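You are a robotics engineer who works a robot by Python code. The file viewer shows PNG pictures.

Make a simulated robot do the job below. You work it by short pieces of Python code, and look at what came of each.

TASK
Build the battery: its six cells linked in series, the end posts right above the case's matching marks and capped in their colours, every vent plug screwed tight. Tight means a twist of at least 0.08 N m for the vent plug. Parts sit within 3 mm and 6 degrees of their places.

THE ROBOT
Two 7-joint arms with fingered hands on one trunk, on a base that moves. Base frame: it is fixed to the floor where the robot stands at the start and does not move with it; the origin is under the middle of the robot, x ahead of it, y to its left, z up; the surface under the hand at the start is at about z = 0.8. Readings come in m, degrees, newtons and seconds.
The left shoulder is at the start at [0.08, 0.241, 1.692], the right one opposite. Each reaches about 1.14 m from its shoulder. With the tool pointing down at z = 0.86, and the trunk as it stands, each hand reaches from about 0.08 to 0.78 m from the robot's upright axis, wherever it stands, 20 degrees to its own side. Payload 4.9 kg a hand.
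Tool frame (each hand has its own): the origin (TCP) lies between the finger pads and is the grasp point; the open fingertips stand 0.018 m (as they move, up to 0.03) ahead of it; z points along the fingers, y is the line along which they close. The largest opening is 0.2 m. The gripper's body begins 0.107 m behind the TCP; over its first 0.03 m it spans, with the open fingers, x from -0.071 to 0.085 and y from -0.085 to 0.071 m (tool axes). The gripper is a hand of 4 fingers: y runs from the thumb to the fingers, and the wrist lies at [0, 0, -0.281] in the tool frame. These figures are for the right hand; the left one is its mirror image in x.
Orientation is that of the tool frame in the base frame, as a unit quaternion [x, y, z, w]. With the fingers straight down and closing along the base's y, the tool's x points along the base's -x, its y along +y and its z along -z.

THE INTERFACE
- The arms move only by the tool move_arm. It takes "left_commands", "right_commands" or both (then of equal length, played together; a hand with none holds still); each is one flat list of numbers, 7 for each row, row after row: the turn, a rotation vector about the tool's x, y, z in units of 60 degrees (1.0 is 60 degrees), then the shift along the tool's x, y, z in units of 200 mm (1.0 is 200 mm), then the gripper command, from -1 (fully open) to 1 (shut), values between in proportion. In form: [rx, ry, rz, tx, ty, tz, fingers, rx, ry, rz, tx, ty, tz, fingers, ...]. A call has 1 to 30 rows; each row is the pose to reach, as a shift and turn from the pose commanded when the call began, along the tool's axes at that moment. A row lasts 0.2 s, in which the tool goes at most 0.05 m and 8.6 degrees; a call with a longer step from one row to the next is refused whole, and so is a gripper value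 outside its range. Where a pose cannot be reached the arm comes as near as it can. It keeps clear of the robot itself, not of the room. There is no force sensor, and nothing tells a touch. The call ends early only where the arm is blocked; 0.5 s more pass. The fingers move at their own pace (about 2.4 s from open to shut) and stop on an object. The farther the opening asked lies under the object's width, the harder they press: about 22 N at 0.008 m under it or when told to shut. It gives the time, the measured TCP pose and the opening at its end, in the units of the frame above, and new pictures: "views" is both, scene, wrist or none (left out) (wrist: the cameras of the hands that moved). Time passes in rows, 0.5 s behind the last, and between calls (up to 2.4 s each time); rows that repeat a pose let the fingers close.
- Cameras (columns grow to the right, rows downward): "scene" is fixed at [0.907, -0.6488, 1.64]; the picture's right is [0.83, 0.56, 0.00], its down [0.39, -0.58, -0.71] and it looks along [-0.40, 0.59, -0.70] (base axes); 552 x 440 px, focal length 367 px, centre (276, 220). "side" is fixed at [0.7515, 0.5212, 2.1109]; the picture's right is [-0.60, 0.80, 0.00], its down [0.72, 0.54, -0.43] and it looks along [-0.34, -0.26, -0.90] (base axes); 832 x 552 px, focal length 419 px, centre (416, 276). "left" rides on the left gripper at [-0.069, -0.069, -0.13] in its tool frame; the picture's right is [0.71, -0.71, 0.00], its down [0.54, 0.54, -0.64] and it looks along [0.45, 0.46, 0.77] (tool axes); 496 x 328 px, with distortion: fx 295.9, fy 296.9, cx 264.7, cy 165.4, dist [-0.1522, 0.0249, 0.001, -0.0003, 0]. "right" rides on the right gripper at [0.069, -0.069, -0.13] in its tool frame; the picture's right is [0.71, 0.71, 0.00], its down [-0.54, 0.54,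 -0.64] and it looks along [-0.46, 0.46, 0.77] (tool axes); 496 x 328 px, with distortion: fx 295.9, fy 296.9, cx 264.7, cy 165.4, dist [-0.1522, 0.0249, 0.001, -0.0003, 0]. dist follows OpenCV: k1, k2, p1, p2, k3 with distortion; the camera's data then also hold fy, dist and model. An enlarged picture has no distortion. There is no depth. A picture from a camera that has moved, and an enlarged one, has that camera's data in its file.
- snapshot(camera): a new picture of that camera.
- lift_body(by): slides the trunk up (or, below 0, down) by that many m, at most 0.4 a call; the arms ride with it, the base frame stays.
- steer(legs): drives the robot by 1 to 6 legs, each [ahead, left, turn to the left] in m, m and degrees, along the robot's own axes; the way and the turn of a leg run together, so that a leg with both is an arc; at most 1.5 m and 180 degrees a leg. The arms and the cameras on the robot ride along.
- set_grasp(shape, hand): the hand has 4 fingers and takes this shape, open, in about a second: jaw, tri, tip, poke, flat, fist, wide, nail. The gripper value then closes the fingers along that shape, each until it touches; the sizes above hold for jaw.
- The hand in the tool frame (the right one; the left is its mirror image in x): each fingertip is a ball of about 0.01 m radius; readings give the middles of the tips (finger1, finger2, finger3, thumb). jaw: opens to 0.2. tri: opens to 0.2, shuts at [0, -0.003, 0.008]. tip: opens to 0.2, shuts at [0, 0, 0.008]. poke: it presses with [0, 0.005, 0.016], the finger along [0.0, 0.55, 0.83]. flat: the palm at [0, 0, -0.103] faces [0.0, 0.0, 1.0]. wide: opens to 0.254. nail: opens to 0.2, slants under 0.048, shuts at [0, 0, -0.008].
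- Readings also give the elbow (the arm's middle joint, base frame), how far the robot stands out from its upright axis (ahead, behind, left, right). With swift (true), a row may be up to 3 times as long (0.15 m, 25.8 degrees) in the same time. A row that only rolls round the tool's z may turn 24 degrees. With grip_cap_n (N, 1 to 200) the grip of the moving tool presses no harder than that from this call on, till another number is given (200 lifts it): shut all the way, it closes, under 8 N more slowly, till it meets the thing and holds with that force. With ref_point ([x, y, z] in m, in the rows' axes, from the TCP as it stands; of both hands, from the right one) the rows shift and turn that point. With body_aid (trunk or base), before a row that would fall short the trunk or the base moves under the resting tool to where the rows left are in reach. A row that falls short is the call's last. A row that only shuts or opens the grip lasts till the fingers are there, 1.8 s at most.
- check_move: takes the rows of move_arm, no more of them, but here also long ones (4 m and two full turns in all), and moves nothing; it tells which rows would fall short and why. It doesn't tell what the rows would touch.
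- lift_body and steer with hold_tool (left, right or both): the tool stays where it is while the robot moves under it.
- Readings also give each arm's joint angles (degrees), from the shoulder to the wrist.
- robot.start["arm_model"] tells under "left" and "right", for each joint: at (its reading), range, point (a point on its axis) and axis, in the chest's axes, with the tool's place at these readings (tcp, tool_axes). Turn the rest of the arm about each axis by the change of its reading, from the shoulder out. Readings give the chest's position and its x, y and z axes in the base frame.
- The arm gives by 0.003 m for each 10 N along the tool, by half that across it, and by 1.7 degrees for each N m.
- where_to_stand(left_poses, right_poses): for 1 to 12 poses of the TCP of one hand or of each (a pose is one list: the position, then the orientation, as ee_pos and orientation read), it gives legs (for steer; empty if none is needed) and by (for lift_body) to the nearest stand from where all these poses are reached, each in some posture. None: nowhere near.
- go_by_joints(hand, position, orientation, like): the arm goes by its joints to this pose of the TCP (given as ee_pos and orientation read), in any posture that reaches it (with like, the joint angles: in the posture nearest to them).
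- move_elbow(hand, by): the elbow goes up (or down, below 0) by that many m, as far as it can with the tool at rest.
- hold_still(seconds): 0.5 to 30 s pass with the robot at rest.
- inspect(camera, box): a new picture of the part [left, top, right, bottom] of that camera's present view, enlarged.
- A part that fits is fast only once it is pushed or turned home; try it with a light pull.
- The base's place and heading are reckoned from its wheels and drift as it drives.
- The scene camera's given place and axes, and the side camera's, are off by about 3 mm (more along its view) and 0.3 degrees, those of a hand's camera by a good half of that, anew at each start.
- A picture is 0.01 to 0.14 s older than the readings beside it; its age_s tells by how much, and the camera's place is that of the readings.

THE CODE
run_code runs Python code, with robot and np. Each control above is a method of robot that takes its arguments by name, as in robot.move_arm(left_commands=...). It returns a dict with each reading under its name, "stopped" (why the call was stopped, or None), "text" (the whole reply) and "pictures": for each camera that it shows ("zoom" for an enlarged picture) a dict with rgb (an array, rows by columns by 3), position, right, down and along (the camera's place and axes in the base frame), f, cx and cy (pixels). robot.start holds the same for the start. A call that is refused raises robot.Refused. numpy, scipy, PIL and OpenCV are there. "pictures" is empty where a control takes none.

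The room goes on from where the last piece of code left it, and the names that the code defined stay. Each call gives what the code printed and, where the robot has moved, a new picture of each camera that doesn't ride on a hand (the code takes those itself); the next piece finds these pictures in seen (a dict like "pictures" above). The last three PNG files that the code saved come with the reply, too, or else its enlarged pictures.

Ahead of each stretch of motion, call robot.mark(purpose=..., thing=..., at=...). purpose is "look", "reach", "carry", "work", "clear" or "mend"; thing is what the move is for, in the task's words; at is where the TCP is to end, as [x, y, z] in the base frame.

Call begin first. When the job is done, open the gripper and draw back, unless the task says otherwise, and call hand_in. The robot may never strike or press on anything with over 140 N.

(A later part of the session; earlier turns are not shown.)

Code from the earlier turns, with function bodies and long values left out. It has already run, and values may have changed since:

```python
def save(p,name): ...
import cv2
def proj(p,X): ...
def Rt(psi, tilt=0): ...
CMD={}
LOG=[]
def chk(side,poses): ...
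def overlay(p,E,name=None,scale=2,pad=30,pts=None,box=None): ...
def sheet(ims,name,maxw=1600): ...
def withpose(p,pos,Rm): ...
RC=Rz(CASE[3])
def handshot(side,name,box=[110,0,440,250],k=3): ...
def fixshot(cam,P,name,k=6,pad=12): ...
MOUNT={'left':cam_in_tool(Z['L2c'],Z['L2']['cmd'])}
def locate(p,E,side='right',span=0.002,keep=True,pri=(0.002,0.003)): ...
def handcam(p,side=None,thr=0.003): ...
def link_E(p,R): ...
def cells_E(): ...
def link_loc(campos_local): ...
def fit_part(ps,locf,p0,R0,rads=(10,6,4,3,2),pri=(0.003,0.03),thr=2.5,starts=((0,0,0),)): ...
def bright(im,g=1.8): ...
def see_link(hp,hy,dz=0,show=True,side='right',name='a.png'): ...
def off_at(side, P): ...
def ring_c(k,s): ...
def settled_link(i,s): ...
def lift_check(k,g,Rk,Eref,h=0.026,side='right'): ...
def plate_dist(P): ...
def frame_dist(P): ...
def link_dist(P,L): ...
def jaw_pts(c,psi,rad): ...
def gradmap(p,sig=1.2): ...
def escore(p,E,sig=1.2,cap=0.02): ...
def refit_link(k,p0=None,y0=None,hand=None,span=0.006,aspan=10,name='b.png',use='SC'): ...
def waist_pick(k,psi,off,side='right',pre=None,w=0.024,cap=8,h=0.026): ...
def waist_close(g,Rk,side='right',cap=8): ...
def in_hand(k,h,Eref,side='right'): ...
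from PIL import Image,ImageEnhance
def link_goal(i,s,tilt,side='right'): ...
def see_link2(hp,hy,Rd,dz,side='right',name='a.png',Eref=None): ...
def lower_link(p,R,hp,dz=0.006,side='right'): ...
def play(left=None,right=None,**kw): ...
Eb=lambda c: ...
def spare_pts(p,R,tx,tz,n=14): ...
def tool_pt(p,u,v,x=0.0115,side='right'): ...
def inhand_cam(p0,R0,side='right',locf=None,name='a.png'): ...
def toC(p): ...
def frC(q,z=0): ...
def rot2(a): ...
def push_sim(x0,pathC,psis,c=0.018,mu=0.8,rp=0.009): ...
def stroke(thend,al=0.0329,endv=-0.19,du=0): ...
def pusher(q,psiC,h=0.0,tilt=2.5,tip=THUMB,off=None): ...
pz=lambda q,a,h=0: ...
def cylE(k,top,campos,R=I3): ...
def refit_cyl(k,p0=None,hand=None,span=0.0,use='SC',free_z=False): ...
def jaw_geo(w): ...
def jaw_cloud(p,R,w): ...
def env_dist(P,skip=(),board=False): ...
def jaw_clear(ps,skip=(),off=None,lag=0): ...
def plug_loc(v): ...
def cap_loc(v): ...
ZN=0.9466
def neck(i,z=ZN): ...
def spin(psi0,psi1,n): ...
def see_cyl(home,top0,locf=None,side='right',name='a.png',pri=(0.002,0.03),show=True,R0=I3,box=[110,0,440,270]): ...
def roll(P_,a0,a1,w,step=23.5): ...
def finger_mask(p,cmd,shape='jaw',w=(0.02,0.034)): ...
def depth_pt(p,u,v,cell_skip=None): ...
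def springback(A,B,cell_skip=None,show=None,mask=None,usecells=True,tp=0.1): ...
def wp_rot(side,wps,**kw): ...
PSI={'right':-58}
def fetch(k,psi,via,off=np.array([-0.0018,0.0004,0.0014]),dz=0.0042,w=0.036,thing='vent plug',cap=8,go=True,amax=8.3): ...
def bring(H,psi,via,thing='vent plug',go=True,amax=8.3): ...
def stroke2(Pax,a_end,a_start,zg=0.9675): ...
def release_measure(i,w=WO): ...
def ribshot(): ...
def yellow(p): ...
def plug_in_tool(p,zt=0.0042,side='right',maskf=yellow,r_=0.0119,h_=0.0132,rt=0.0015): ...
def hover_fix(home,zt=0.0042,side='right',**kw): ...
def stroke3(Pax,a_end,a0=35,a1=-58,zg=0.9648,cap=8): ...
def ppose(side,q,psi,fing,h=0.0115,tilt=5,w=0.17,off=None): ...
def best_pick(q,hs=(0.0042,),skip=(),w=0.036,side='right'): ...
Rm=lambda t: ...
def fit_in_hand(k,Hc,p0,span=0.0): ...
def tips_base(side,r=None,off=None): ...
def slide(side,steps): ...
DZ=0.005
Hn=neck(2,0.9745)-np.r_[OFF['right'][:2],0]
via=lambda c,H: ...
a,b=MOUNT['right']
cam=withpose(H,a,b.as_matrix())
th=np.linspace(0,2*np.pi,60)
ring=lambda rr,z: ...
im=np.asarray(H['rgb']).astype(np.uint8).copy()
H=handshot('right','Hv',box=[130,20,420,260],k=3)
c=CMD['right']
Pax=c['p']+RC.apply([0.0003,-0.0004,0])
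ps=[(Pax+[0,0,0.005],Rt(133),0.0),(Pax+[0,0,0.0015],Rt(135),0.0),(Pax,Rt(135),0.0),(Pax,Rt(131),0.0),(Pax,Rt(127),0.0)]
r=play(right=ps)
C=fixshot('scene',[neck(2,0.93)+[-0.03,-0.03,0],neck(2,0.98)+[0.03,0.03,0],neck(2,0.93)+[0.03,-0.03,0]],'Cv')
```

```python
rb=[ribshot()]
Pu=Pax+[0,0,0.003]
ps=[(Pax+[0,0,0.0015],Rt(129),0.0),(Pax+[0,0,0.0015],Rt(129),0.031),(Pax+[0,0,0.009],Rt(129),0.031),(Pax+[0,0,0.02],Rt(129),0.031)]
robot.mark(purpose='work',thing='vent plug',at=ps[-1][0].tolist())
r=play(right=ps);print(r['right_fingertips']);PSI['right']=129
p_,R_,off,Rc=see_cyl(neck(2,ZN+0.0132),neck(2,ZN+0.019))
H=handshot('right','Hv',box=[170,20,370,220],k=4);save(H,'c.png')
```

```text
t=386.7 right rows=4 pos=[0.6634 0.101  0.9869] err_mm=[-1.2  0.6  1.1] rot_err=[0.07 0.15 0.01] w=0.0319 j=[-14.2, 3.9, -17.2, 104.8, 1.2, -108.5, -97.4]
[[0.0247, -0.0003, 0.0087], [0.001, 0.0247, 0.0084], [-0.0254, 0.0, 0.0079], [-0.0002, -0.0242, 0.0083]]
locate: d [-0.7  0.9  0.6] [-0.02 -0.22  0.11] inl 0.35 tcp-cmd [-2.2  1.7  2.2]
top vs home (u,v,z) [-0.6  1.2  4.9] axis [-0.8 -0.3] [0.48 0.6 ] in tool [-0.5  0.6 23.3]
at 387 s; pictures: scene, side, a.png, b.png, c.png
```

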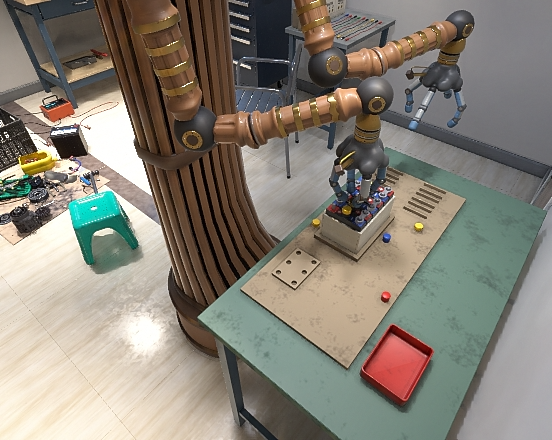

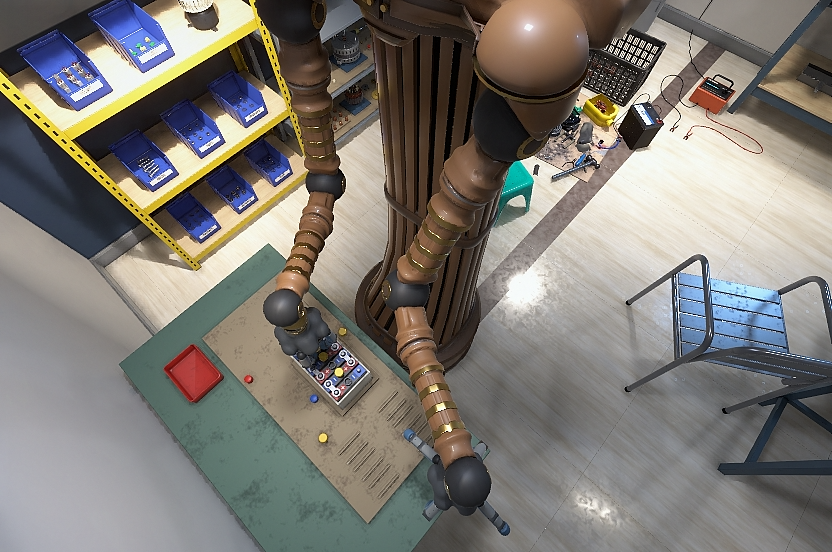

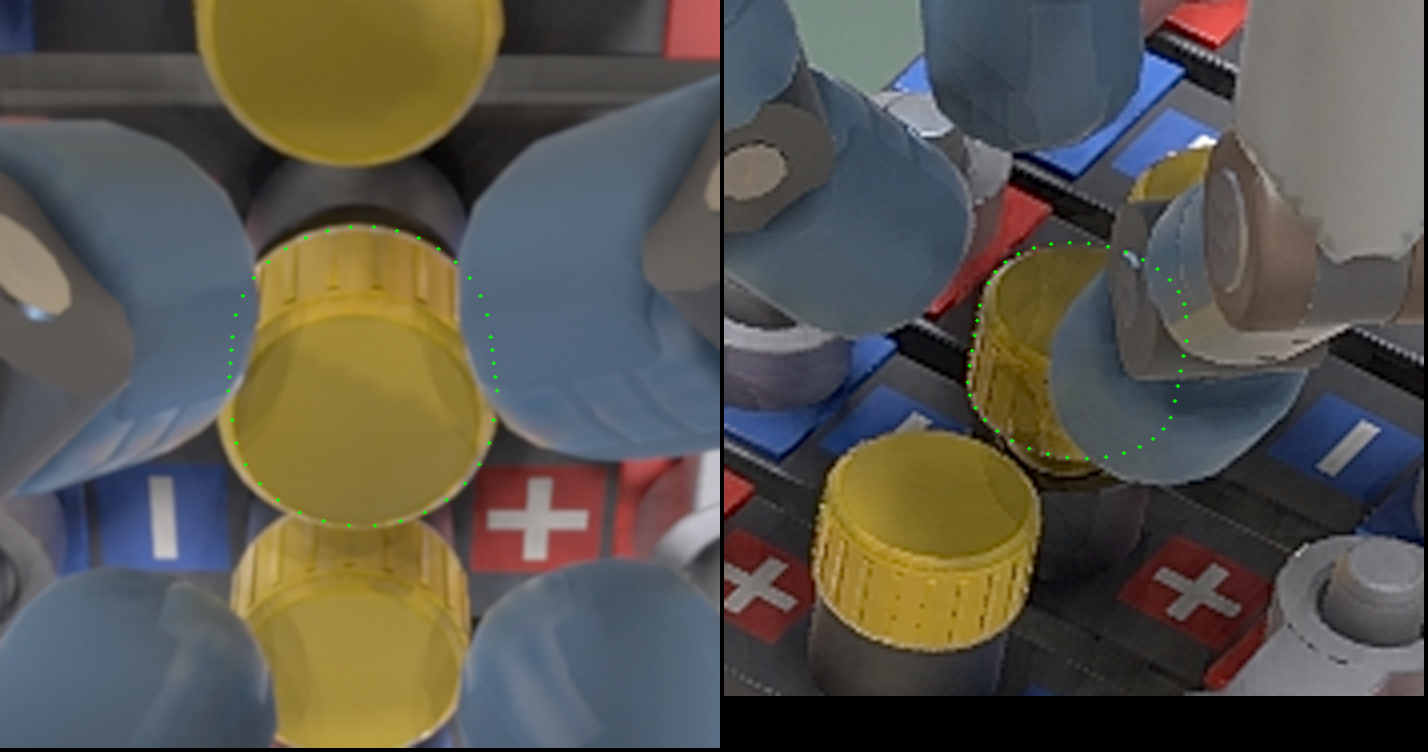

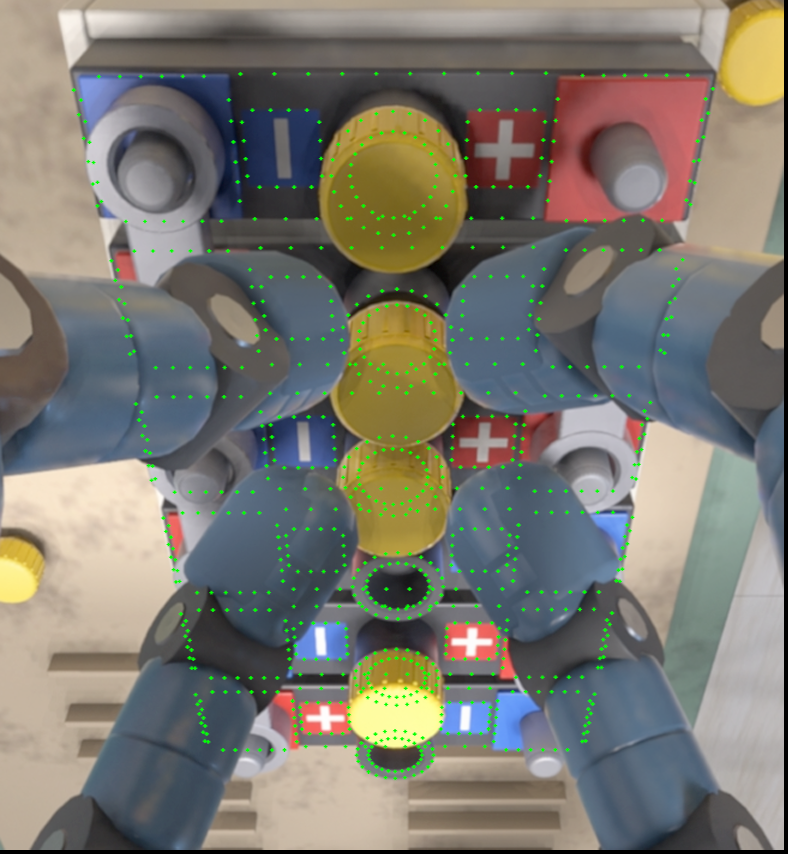

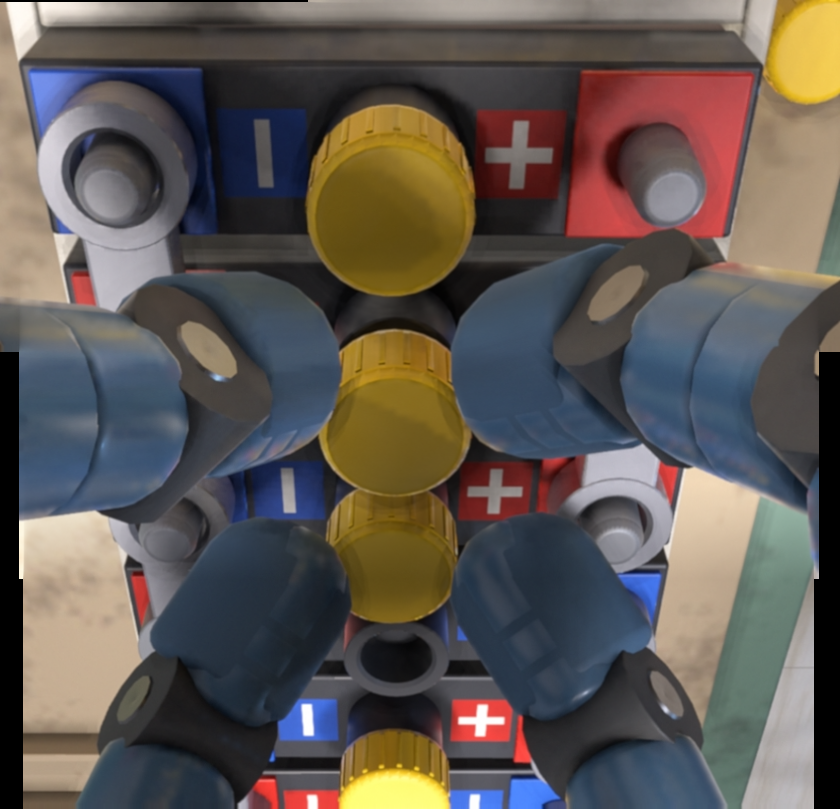

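```python
WB=0.008
def rollz(Pxy,z0,z1,a0,a1,w0,w1=None,step=23.0):
    w1=w0 if w1 is None else w1
    D=abs(a1-a0);n=int(np.ceil((D+22)/step));v=np.ones(n);v[0]=v[-1]=0.55;s=np.cumsum(v)/v.sum()
    return [(np.r_[Pxy[:2],z0+(z1-z0)*t],Rt(a0+(a1-a0)*t),w0+(w1-w0)*min(1,t*1.5)) for t in s]
c=CMD['right'];Pax=c['p'].copy()
ps=rollz(Pax,c['p'][2],c['p'][2],129,189,0.031,WB)+[(np.r_[Pax[:2],0.9815],Rt(189),WB),(np.r_[Pax[:2],0.9772],Rt(189),WB)]
print(chk('right',ps).split('\n')[0])
robot.mark(purpose='work',thing='vent plug',at=ps[-1][0].tolist())
r=play(right=ps);print(r['right_fingertips']);PSI['right']=189
def rib2(side='right'):
    p=handshot(side,'rib',box=[225,85,305,165],k=6);return bright(np.asarray(p['rgb']).astype(np.uint8),1.3)
rb=[rib2()]
Rr=handcam(handshot('right','Rx',box=[70,0,460,250]),thr=0.004);Rc,off,E=locate(Rr,cells_E(),keep=False)
C=fixshot('scene',[neck(2,0.93)+[-0.03,-0.03,0],neck(2,0.99)+[0.03,0.03,0],neck(2,0.93)+[0.03,-0.03,0]],'Cv')
sheet([rb[0],bright(np.asarray(C['rgb']).astype(np.uint8),1.5),bright(overlay(Rc,E,scale=0.8,pad=40),1.4)],'a.png',2000)
```

```text
every row is in reach
t=388.4 right rows=6 pos=[0.6643 0.0993 0.9802] err_mm=[-0.3 -1.1  3. ] rot_err=[-0.16 -0.01 -0.08] w=0.0103 j=[-11.6, 4.1, -20.0, 103.8, 1.2, -107.6, -157.2]
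[[0.0104, -0.0008, 0.0062], [0.0005, 0.0109, 0.0053], [-0.011, 0.0002, 0.0058], [0.0003, -0.0124, 0.0073]]
locate: d [0.3 1.2 2.5] [0.01 0.19 0.2 ] inl 0.19 tcp-cmd [-1.2  2.   4.1]
at 388 s; pictures: scene, side, a.png
```

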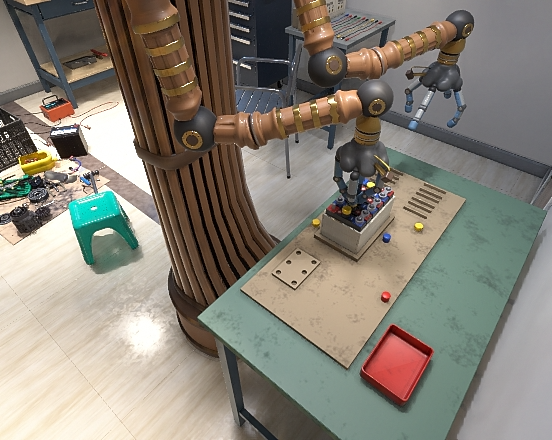

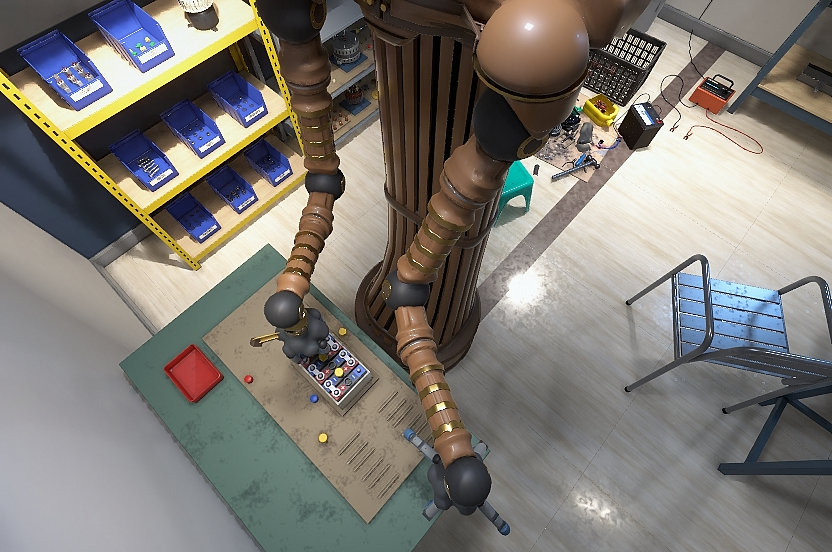

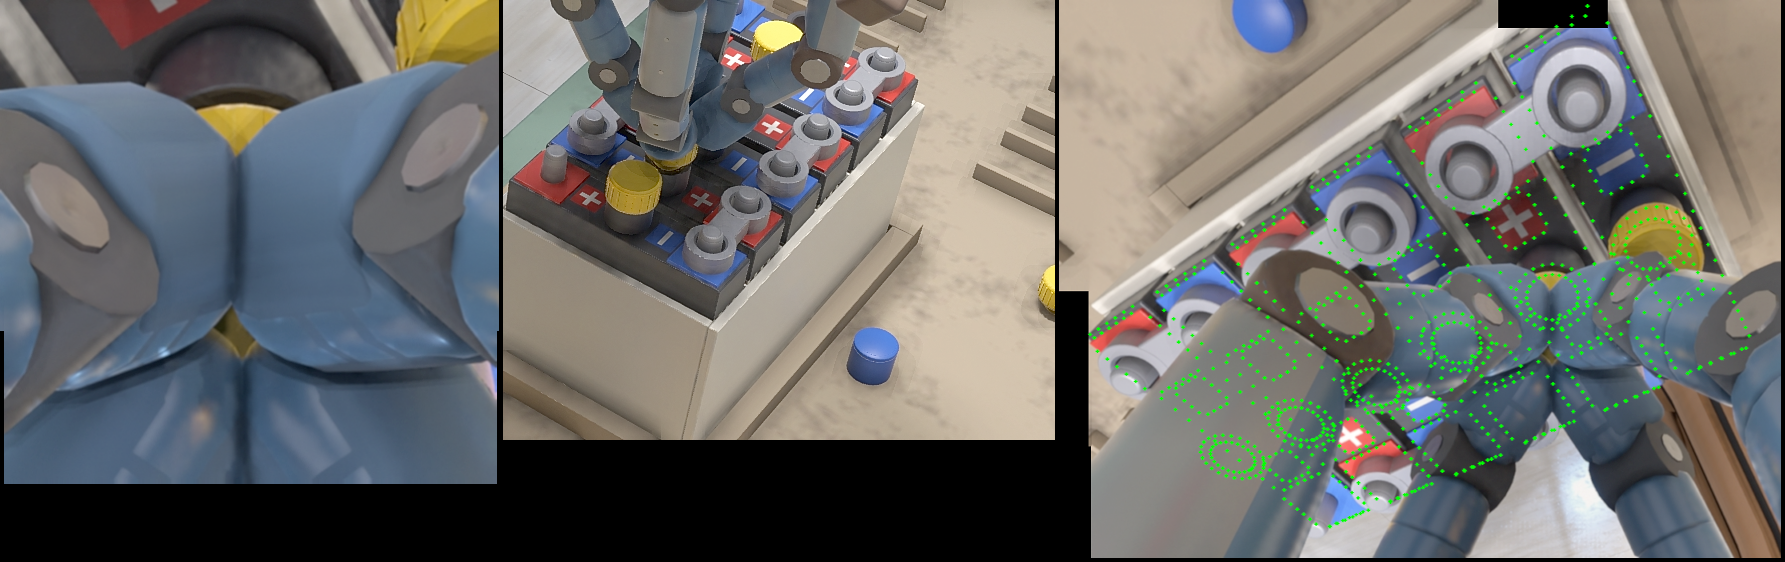

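```python
ps=rollz(Pax,0.9772,0.9746,189,-135,WB)
t=chk('right',ps);print(t.split('\n')[0]);assert t.startswith('every')
r=play(right=ps);print(r['right_fingertips']);PSI['right']=-135
rb.append(rib2())
Rr=handcam(handshot('right','Rx',box=[70,0,460,250]),thr=0.004);Rc,off,E=locate(Rr,cells_E(),keep=False)
C2=fixshot('scene',[neck(2,0.93)+[-0.03,-0.03,0],neck(2,0.99)+[0.03,0.03,0],neck(2,0.93)+[0.03,-0.03,0]],'Cv2')
T=tips_base('right',off=off);print('ball centres above home top',np.round((T[:,2]-ZN-0.0132)*1000,1))
sheet(rb+[bright(np.asarray(C2['rgb']).astype(np.uint8),1.5)],'a.png',2000)
```

```text
every row is in reach
t=392.2 right rows=16 pos=[0.6656 0.1009 0.9789] err_mm=[1.  0.5 4.3] rot_err=[-0.09 -0.21  0.08] w=0.0087 j=[-23.3, 3.8, -7.5, 103.8, 0.3, -107.2, 165.7]
[[0.0135, 0.0, 0.0083], [0.0002, 0.0122, 0.0088], [-0.0141, 0.0001, 0.0078], [0.0003, -0.0138, 0.008]]
locate: d [ 0.7  0.7 -0.1] [0.22 0.09 0.41] inl 0.26 tcp-cmd [-0.8  1.5  5.8]
ball centres above home top [12.3 11.8 12.8 12.6]
at 392 s; pictures: scene, side, a.png
```

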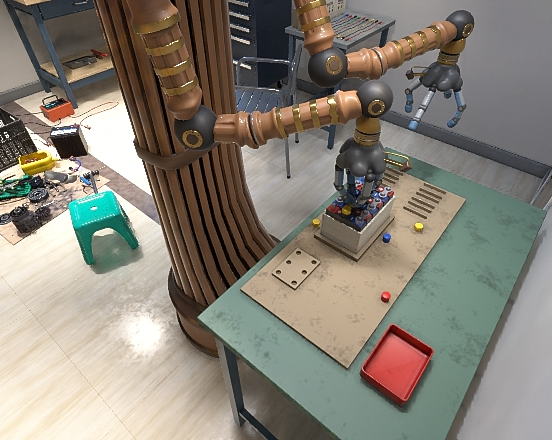

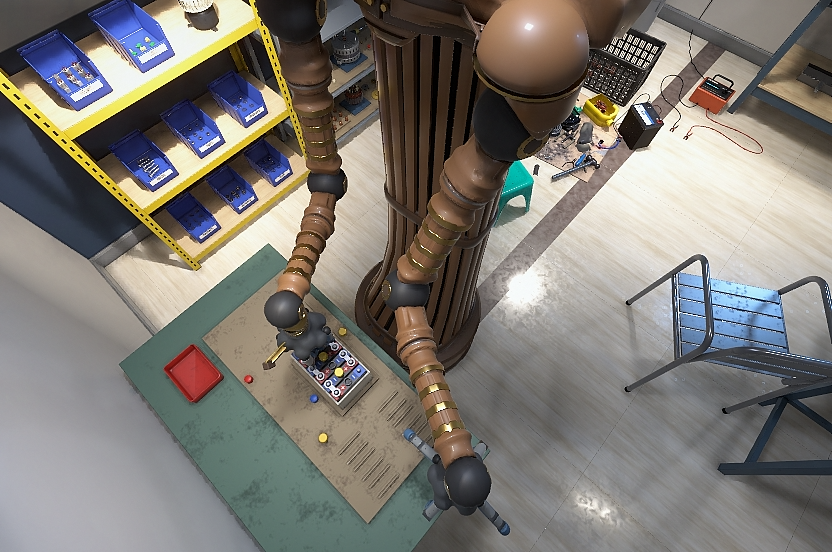

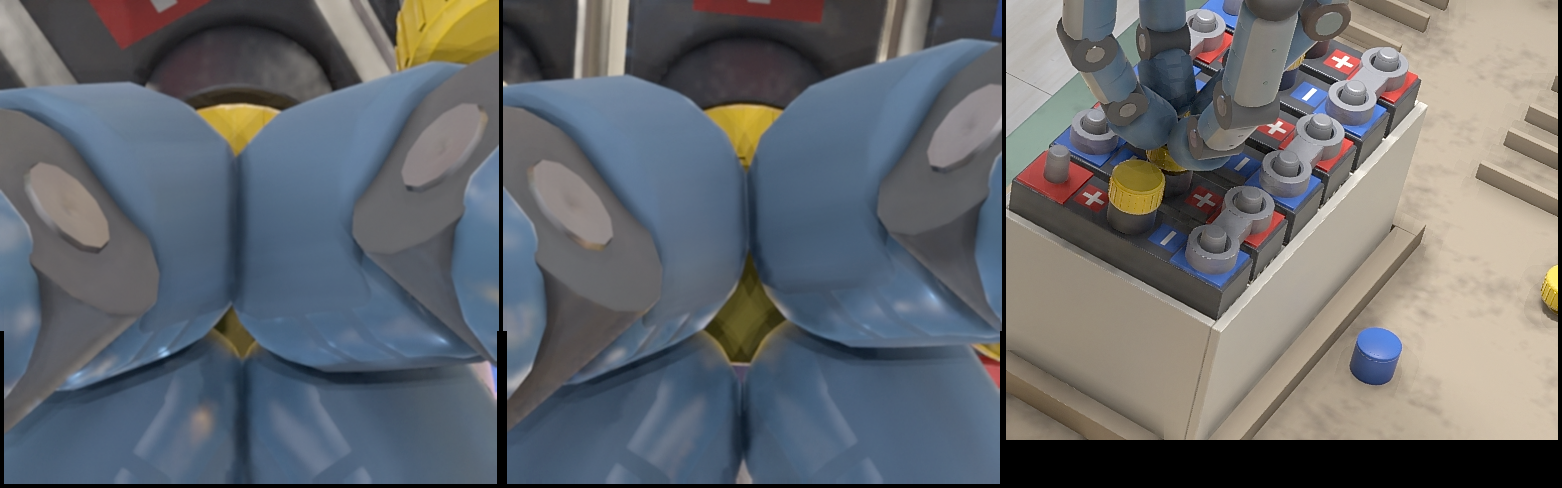

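```python
def press_stroke(Pax,zfree,a_from,a0,a1,pre=0.003,w=WB,side='right',dz=None,step=23.0):
    """zfree: commanded z at which the bunched tips just touch the top"""
    zu=zfree+0.0035;dz=0.003*(a0-a1)/360 if dz is None else dz
    ps=[(np.r_[Pax[:2],zfree+0.002],Rt(a_from),w)]+rollz(Pax,zu,zu,a_from,a0,w)+[(np.r_[Pax[:2],zfree-pre],Rt(a0),w)]
    ps2=rollz(Pax,zfree-pre,zfree-pre-dz,a0,a1,w,step=step)
    return ps,ps2
ps,ps2=press_stroke(Pax,0.9789,-135,189,-135)
assert chk('right',ps).startswith('every')
robot.mark(purpose='work',thing='vent plug',at=ps2[-1][0].tolist())
r=play(right=ps);print(r['right_fingertips']);rb=[rib2()]
r=play(right=ps2);print(r['right_fingertips']);PSI['right']=-135;rb.append(rib2())
Rr=handcam(handshot('right','Rx',box=[70,0,460,250]),thr=0.004);Rc,off,E=locate(Rr,cells_E(),keep=False)
C2=fixshot('scene',[neck(2,0.93)+[-0.03,-0.03,0],neck(2,0.99)+[0.03,0.03,0],neck(2,0.93)+[0.03,-0.03,0]],'Cv2')
T=tips_base('right',off=off);print('ball centres above home top',np.round((T[:,2]-ZN-0.0132)*1000,1))
sheet(rb+[bright(np.asarray(C2['rgb']).astype(np.uint8),1.5)],'a.png',2000)
```

```text
t=396.4 right rows=18 pos=[0.6642 0.1014 0.9776] err_mm=[-0.4  1.   1.7] rot_err=[0.   0.   0.24] w=0.0095 j=[-10.4, 3.9, -21.1, 103.6, 1.5, -107.1, -157.4]
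[[0.0135, 0.0, 0.0083], [0.0002, 0.0143, 0.0083], [-0.0141, 0.0001, 0.0078], [0.0003, -0.0138, 0.008]]
t=400.4 right rows=16 pos=[0.6659 0.102  0.9744] err_mm=[1.3 1.6 1.2] rot_err=[0.   0.   0.08] w=0.0094 j=[-22.4, 3.6, -8.5, 103.3, 0.6, -106.8, 165.8]
[[0.0141, 0.0015, 0.0078], [0.0002, 0.0143, 0.0083], [-0.0141, 0.0001, 0.0078], [0.0003, -0.0138, 0.008]]
locate: d [-0.8  0.2  0.6] [0.38 0.23 0.41] inl 0.26 tcp-cmd [-2.3  1.   2.2]
ball centres above home top [7.8 7.3 7.8 7.6]
at 400 s; pictures: scene, side, a.png
```

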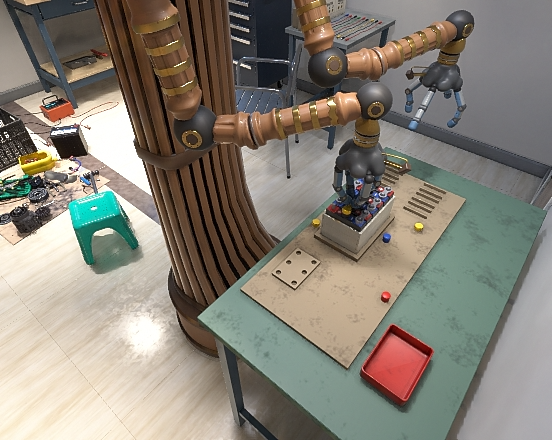

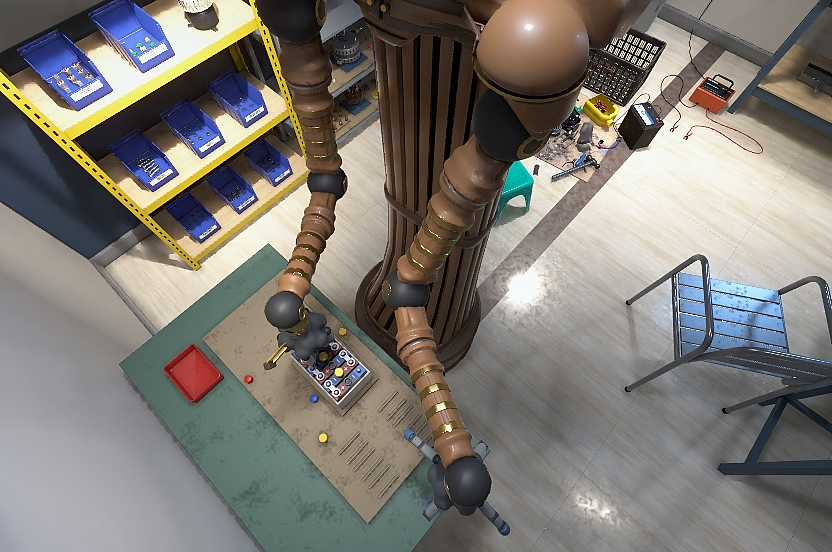

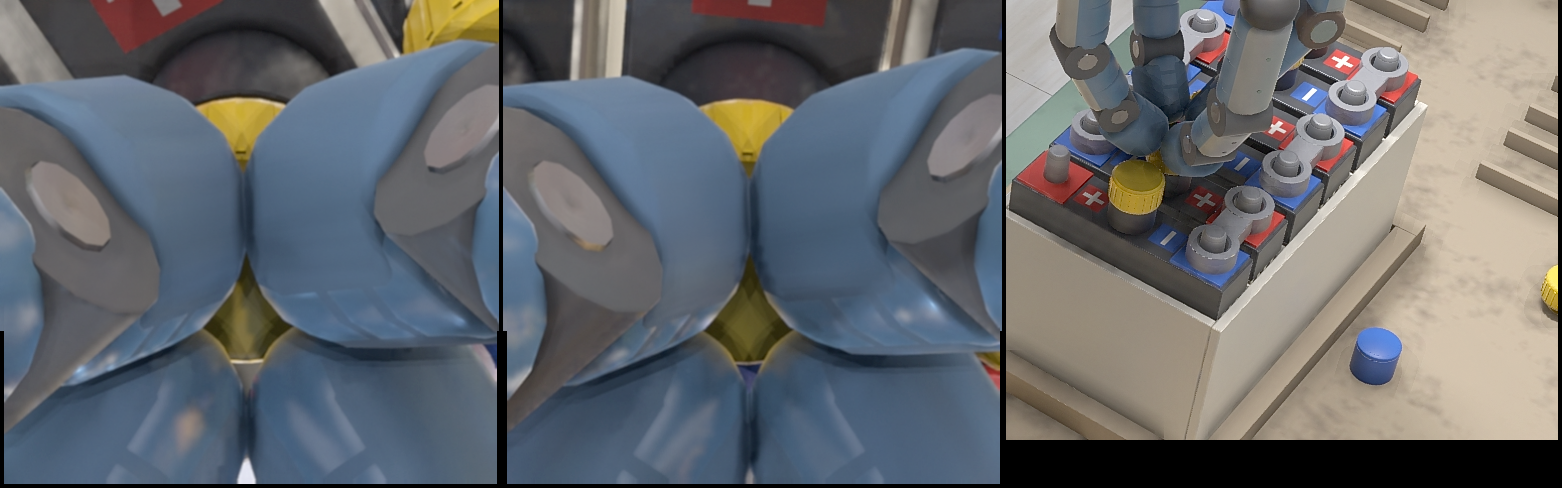

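```python
def bend(r,side='right'):
    T=np.array(r[side+'_fingertips']);e=np.array([[0,-1],[1,0],[0,1],[-1,0]],float)
    if side=='left':e=np.array([[0,1],[1,0],[0,-1],[-1,0]],float)
    b=(T[:,:2]*e).sum(1)*1000;print('bend mm',np.round(b,1),'mean',round(b.mean(),2),'radius',np.round(np.hypot(T[:,0],T[:,1])*1000,1));return b.mean()
W3=0.0048
ps,ps2=press_stroke(Pax,0.9757,-135,45,-50,pre=0.0078,w=W3,dz=0.0005,step=20)
assert chk('right',ps+ps2).startswith('every')
robot.mark(purpose='work',thing='vent plug',at=ps2[-1][0].tolist())
r=play(right=ps);bend(r);rb=[rib2()]
r=play(right=ps2);print(r['right_fingertips']);bend(r);PSI['right']=-50;rb.append(rib2())
Rr=handcam(handshot('right','Rx',box=[70,0,460,250]),thr=0.004);Rc,off,E=locate(Rr,cells_E(),keep=False)
C2=fixshot('scene',[neck(2,0.93)+[-0.03,-0.03,0],neck(2,0.99)+[0.03,0.03,0],neck(2,0.93)+[0.03,-0.03,0]],'Cv2')
T=tips_base('right',off=off);print('ball centres above home top',np.round((T[:,2]-ZN-0.0132)*1000,1))
sheet(rb+[bright(np.asarray(C2['rgb']).astype(np.uint8),1.5)],'a.png',2000)
```

```text
t=403.2 right rows=11 pos=[0.6652 0.1011 0.9762] err_mm=[0.6 0.7 8.3] rot_err=[0.   0.   0.33] w=0.0055 j=[-15.4, 4.0, -15.8, 103.0, 1.1, -106.7, -14.0]
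bend mm [-0.3 -0.7  0.1  0.1] mean -0.2 radius [14.  13.2 13.3 12.7]
t=404.9 right rows=6 pos=[0.6646 0.1012 0.9744] err_mm=[0.  0.8 7. ] rot_err=[0.11 0.04 0.24] w=0.0036 j=[-18.7, 3.8, -12.2, 103.2, 0.9, -106.7, 80.8]
[[0.0134, -0.001, 0.0093], [-0.0002, 0.0129, 0.0091], [-0.0127, 0.0001, 0.0092], [0.0, -0.0112, 0.0076]]
bend mm [ 1.  -0.2  0.1  0. ] mean 0.22 radius [13.4 12.9 12.7 11.2]
locate: d [-1.4 -0.9  0.4] [ 0.07 -0.14  0.35] inl 0.28 tcp-cmd [-2.9 -0.1  9. ]
ball centres above home top [7.3 7.5 7.4 9. ]
at 405 s; pictures: scene, side, a.png
```

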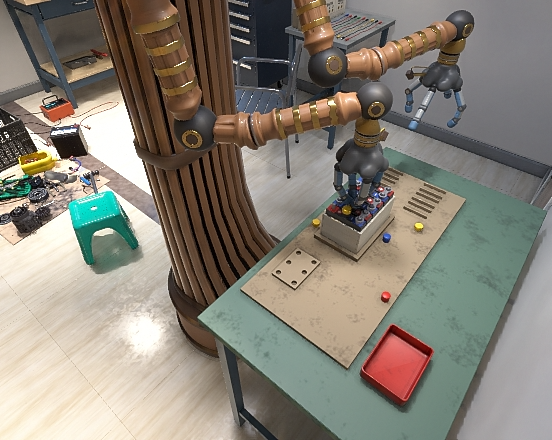

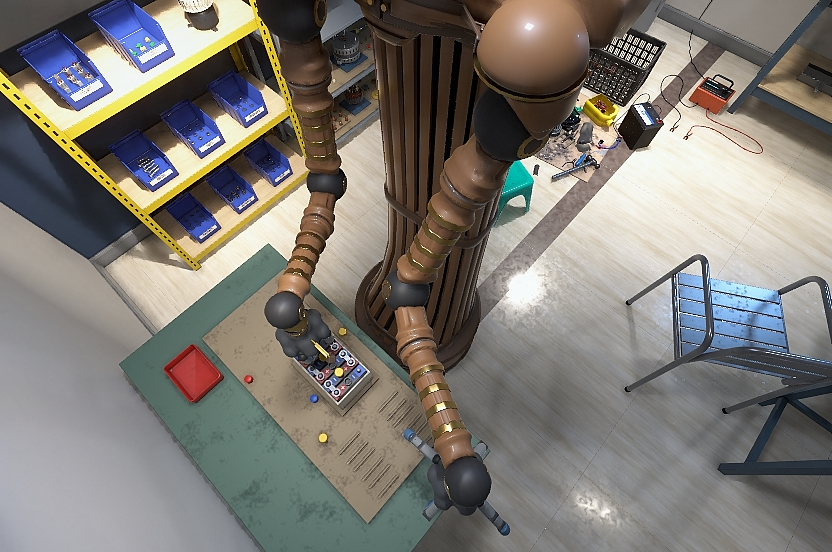

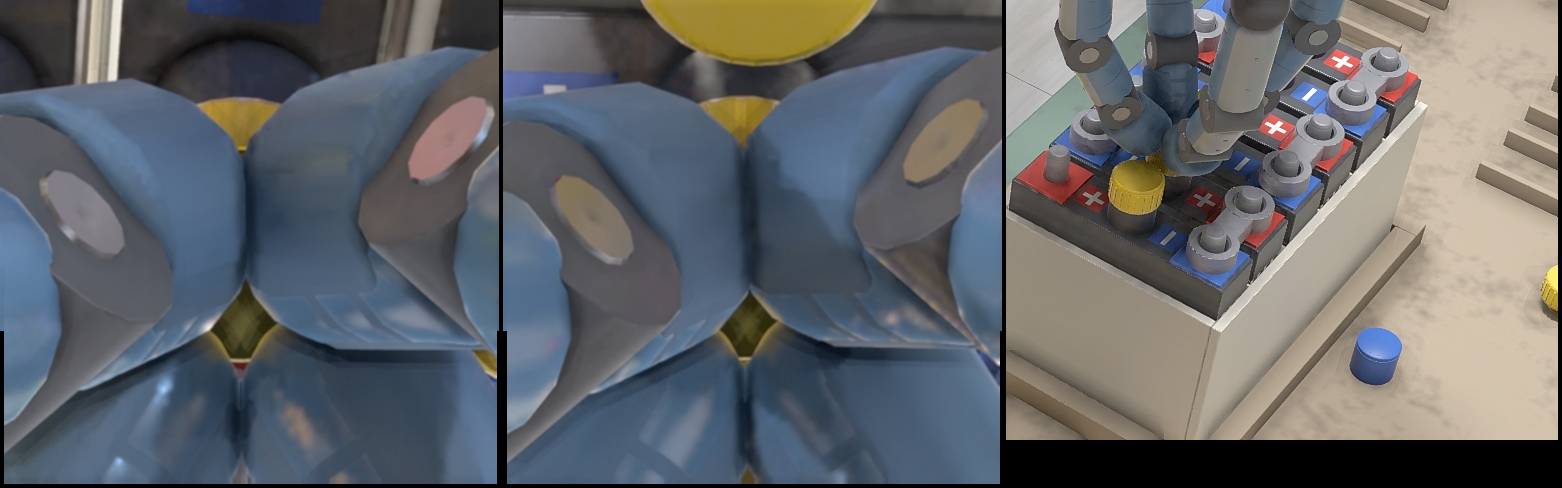

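```python
def cropz(im,box=(170,70,320,170),k=6):
    im=np.asarray(im);return cv2.resize(im[box[1]:box[3],box[0]:box[2]],None,fx=k,fy=k,interpolation=cv2.INTER_CUBIC)
sheet([cropz(x) for x in rb],'a.png',2000)
C2=fixshot('scene',[neck(2,0.94)+[-0.02,-0.02,0],neck(2,0.97)+[0.02,0.02,0],neck(2,0.94)+[0.02,-0.02,0]],'Cv2')
sheet([bright(cv2.resize(np.asarray(C2['rgb']).astype(np.uint8),None,fx=2.5,fy=2.5,interpolation=cv2.INTER_CUBIC),1.6)],'b.png')
LD=handcam(handshot('right','LD',box=[20,0,480,150],k=3));save(LD,'c.png')
```

```text
at 405 s; pictures: a.png, b.png, c.png
```

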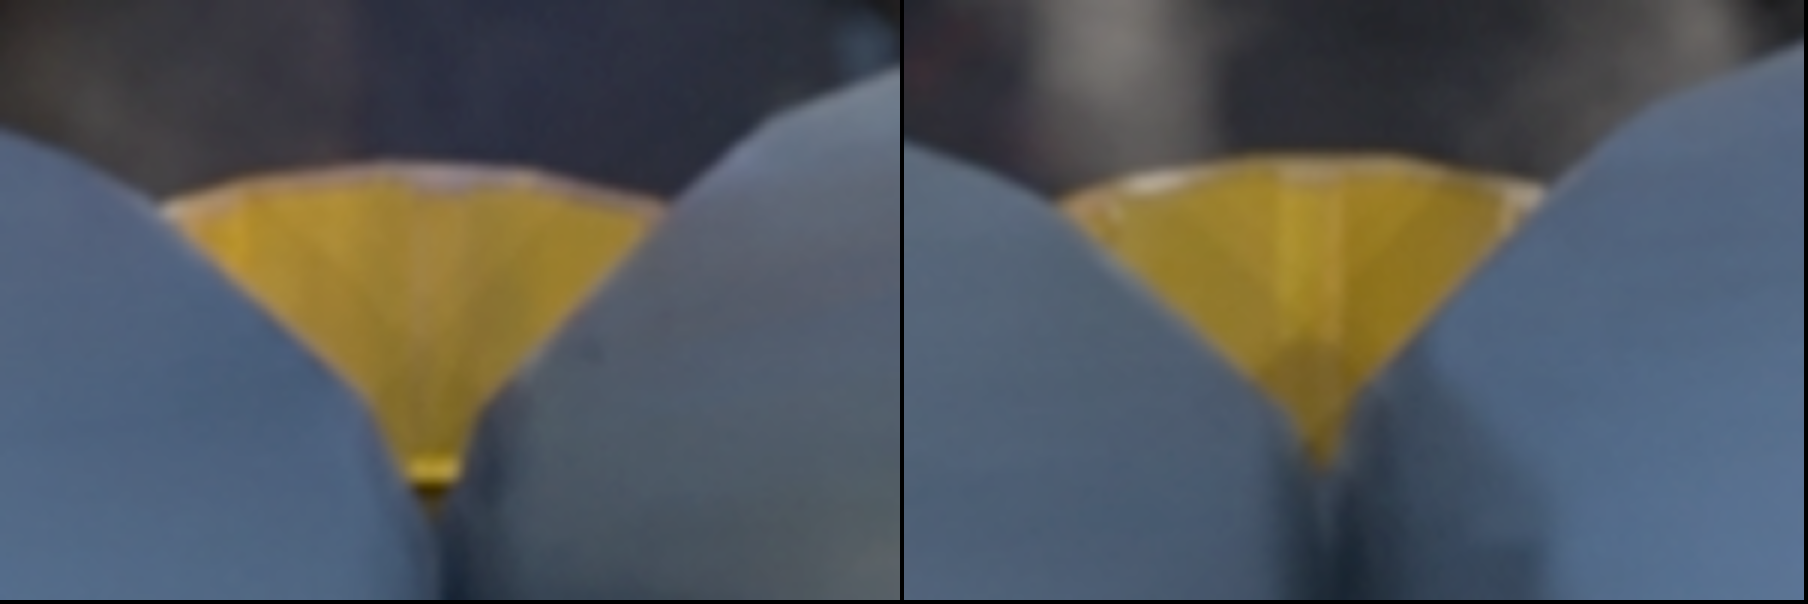

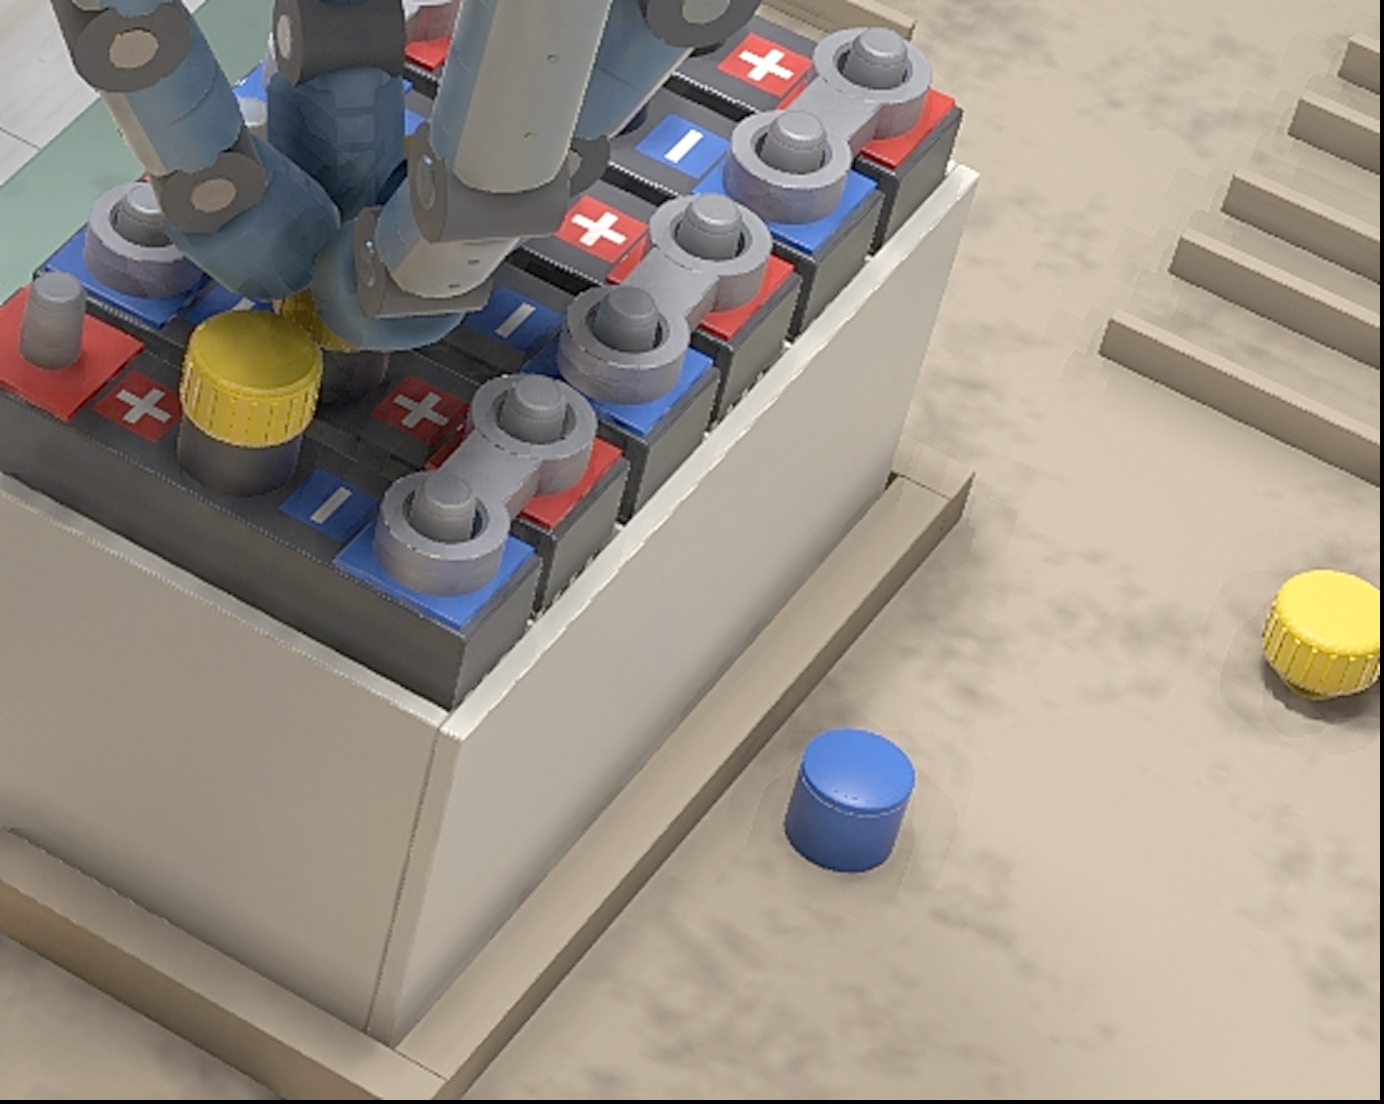

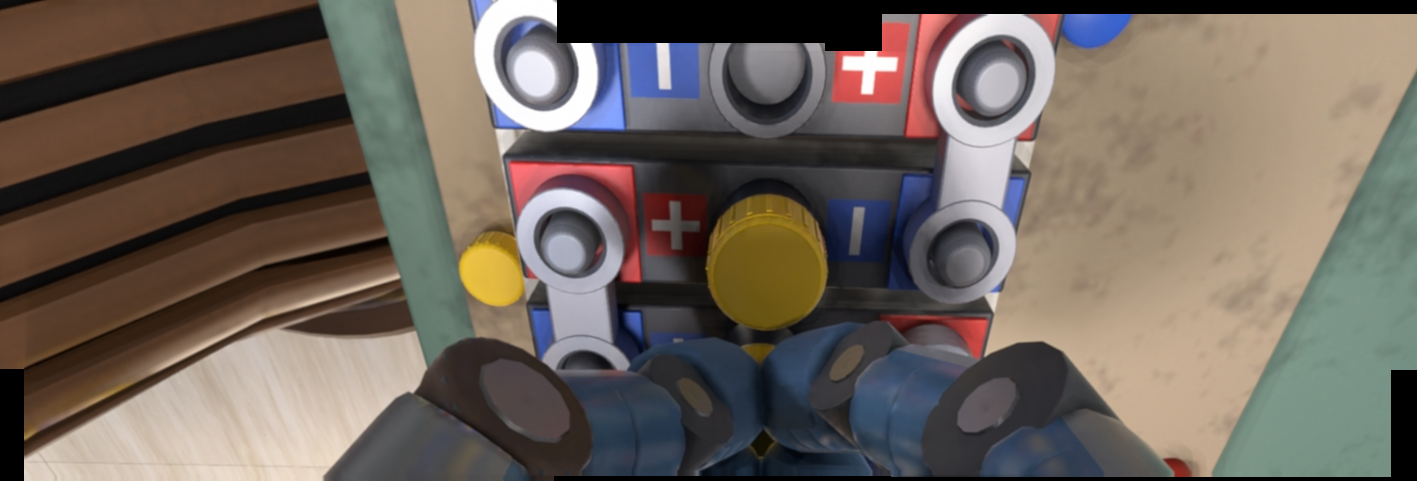

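```python
c=CMD['right']
ps=[(c['p'],Rt(a),W3) for a in(-62,-78,-90,-95)]
r=play(right=ps);print(r['right_fingertips']);bend(r);PSI['right']=-95;rb.append(rib2())
sheet([cropz(x,k=4) for x in rb],'a.png',2000);sheet(rb,'b.png',2000)
```

```text
t=406.2 right rows=4 pos=[0.6657 0.1019 0.9739] err_mm=[1.1 1.5 6.5] rot_err=[-0.35 -0.1   0.64] w=0.0059 j=[-20.4, 3.8, -10.7, 103.0, 0.4, -106.7, 125.4]
[[0.0131, -0.0003, 0.0076], [0.0007, 0.0132, 0.0078], [-0.0142, 0.0036, 0.0088], [0.0, -0.0112, 0.0076]]
bend mm [0.3 0.7 3.6 0. ] mean 1.15 radius [13.1 13.2 14.6 11.2]
at 406 s; pictures: scene, side, a.png, b.png
```

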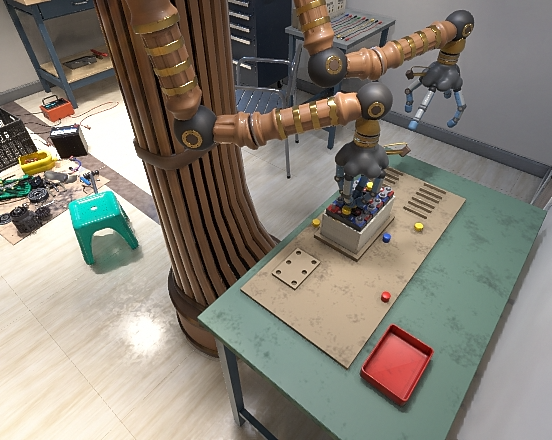

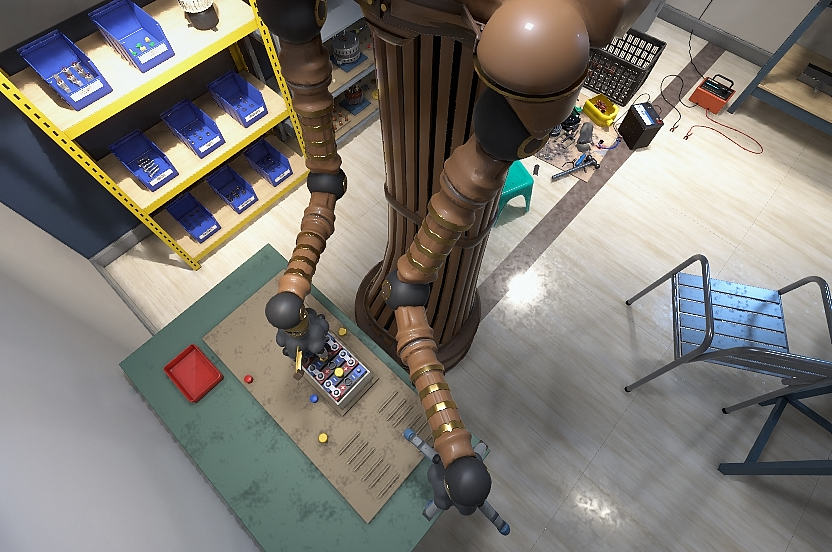

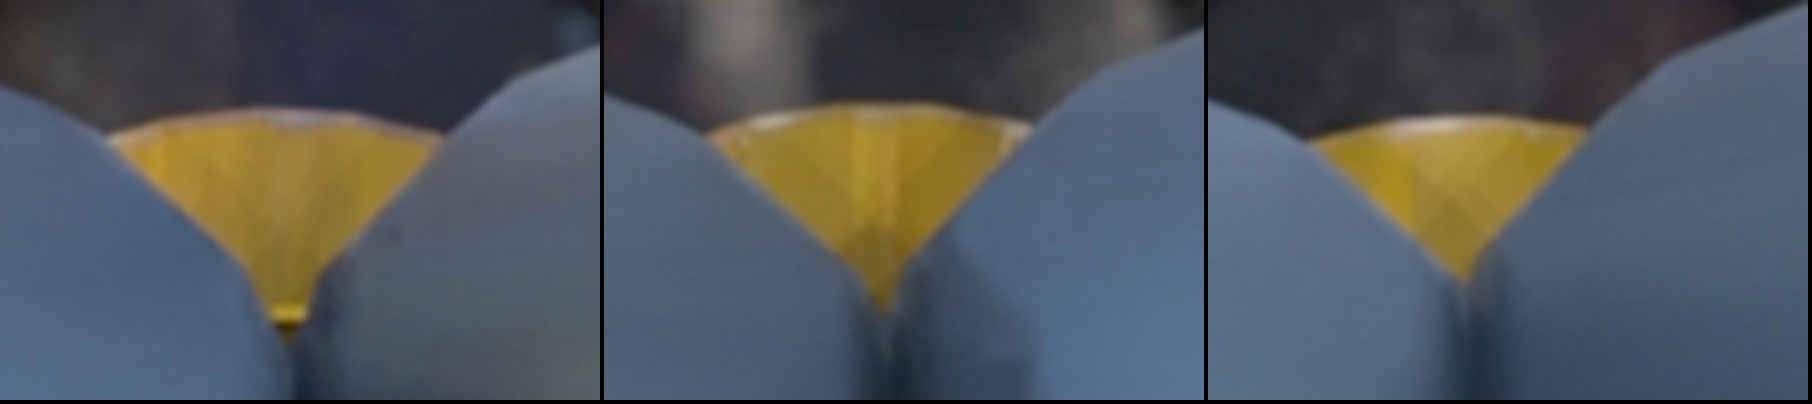

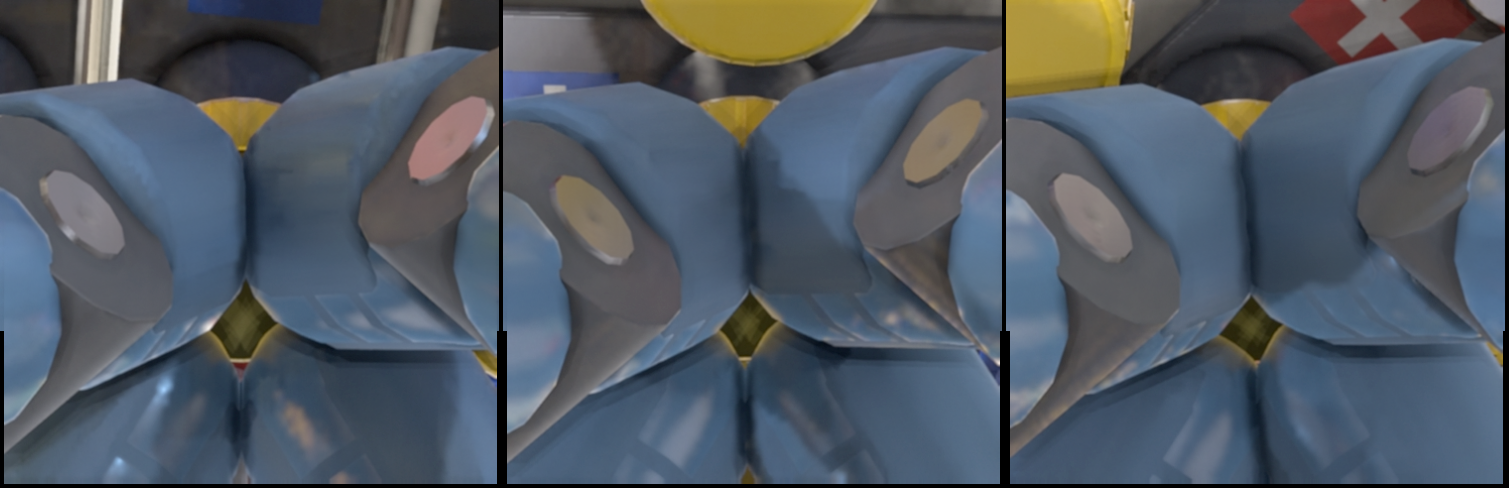

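```python
LD2=handcam(handshot('right','LD2',box=[20,0,480,150],k=3),thr=0.004)
Rr=handcam(handshot('right','Rx',box=[70,0,460,250]),thr=0.004)
for pri in((0.002,0.003),(0.002,0.01)):
    Rc,off,E=locate(Rr,cells_E(),keep=False,pri=pri)
sheet([bright(overlay(Rc,E,scale=1.2,pad=40),1.4)],'a.png',2000)
print([ (L_[0],np.round(L_[4],2)) for L_ in LOG[-9:]])
```

```text
locate: d [-1.9 -0.3  0.1] [ 0.11 -0.15  0.55] inl 0.29 tcp-cmd [-3.4  0.5  8.2]
locate: d [-2.5  0.6  0.4] [-0.13 -0.37  0.69] inl 0.3 tcp-cmd [-4.   1.4  8.5]
[(384.7, array([-0.11, -0.04,  0.34])), (386.7, array([0.07, 0.15, 0.01])), (388.4, array([-0.16, -0.01, -0.08])), (392.2, array([-0.09, -0.21,  0.08])), (396.4, array([0.  , 0.  , 0.24])), (400.4, array([0.  , 0.  , 0.08])), (403.2, array([0.  , 0.  , 0.33])), (404.9, array([0.11, 0.04, 0.24])), (406.2, array([-0.35, -0.1 ,  0.64]))]
at 406 s; pictures: a.png
```

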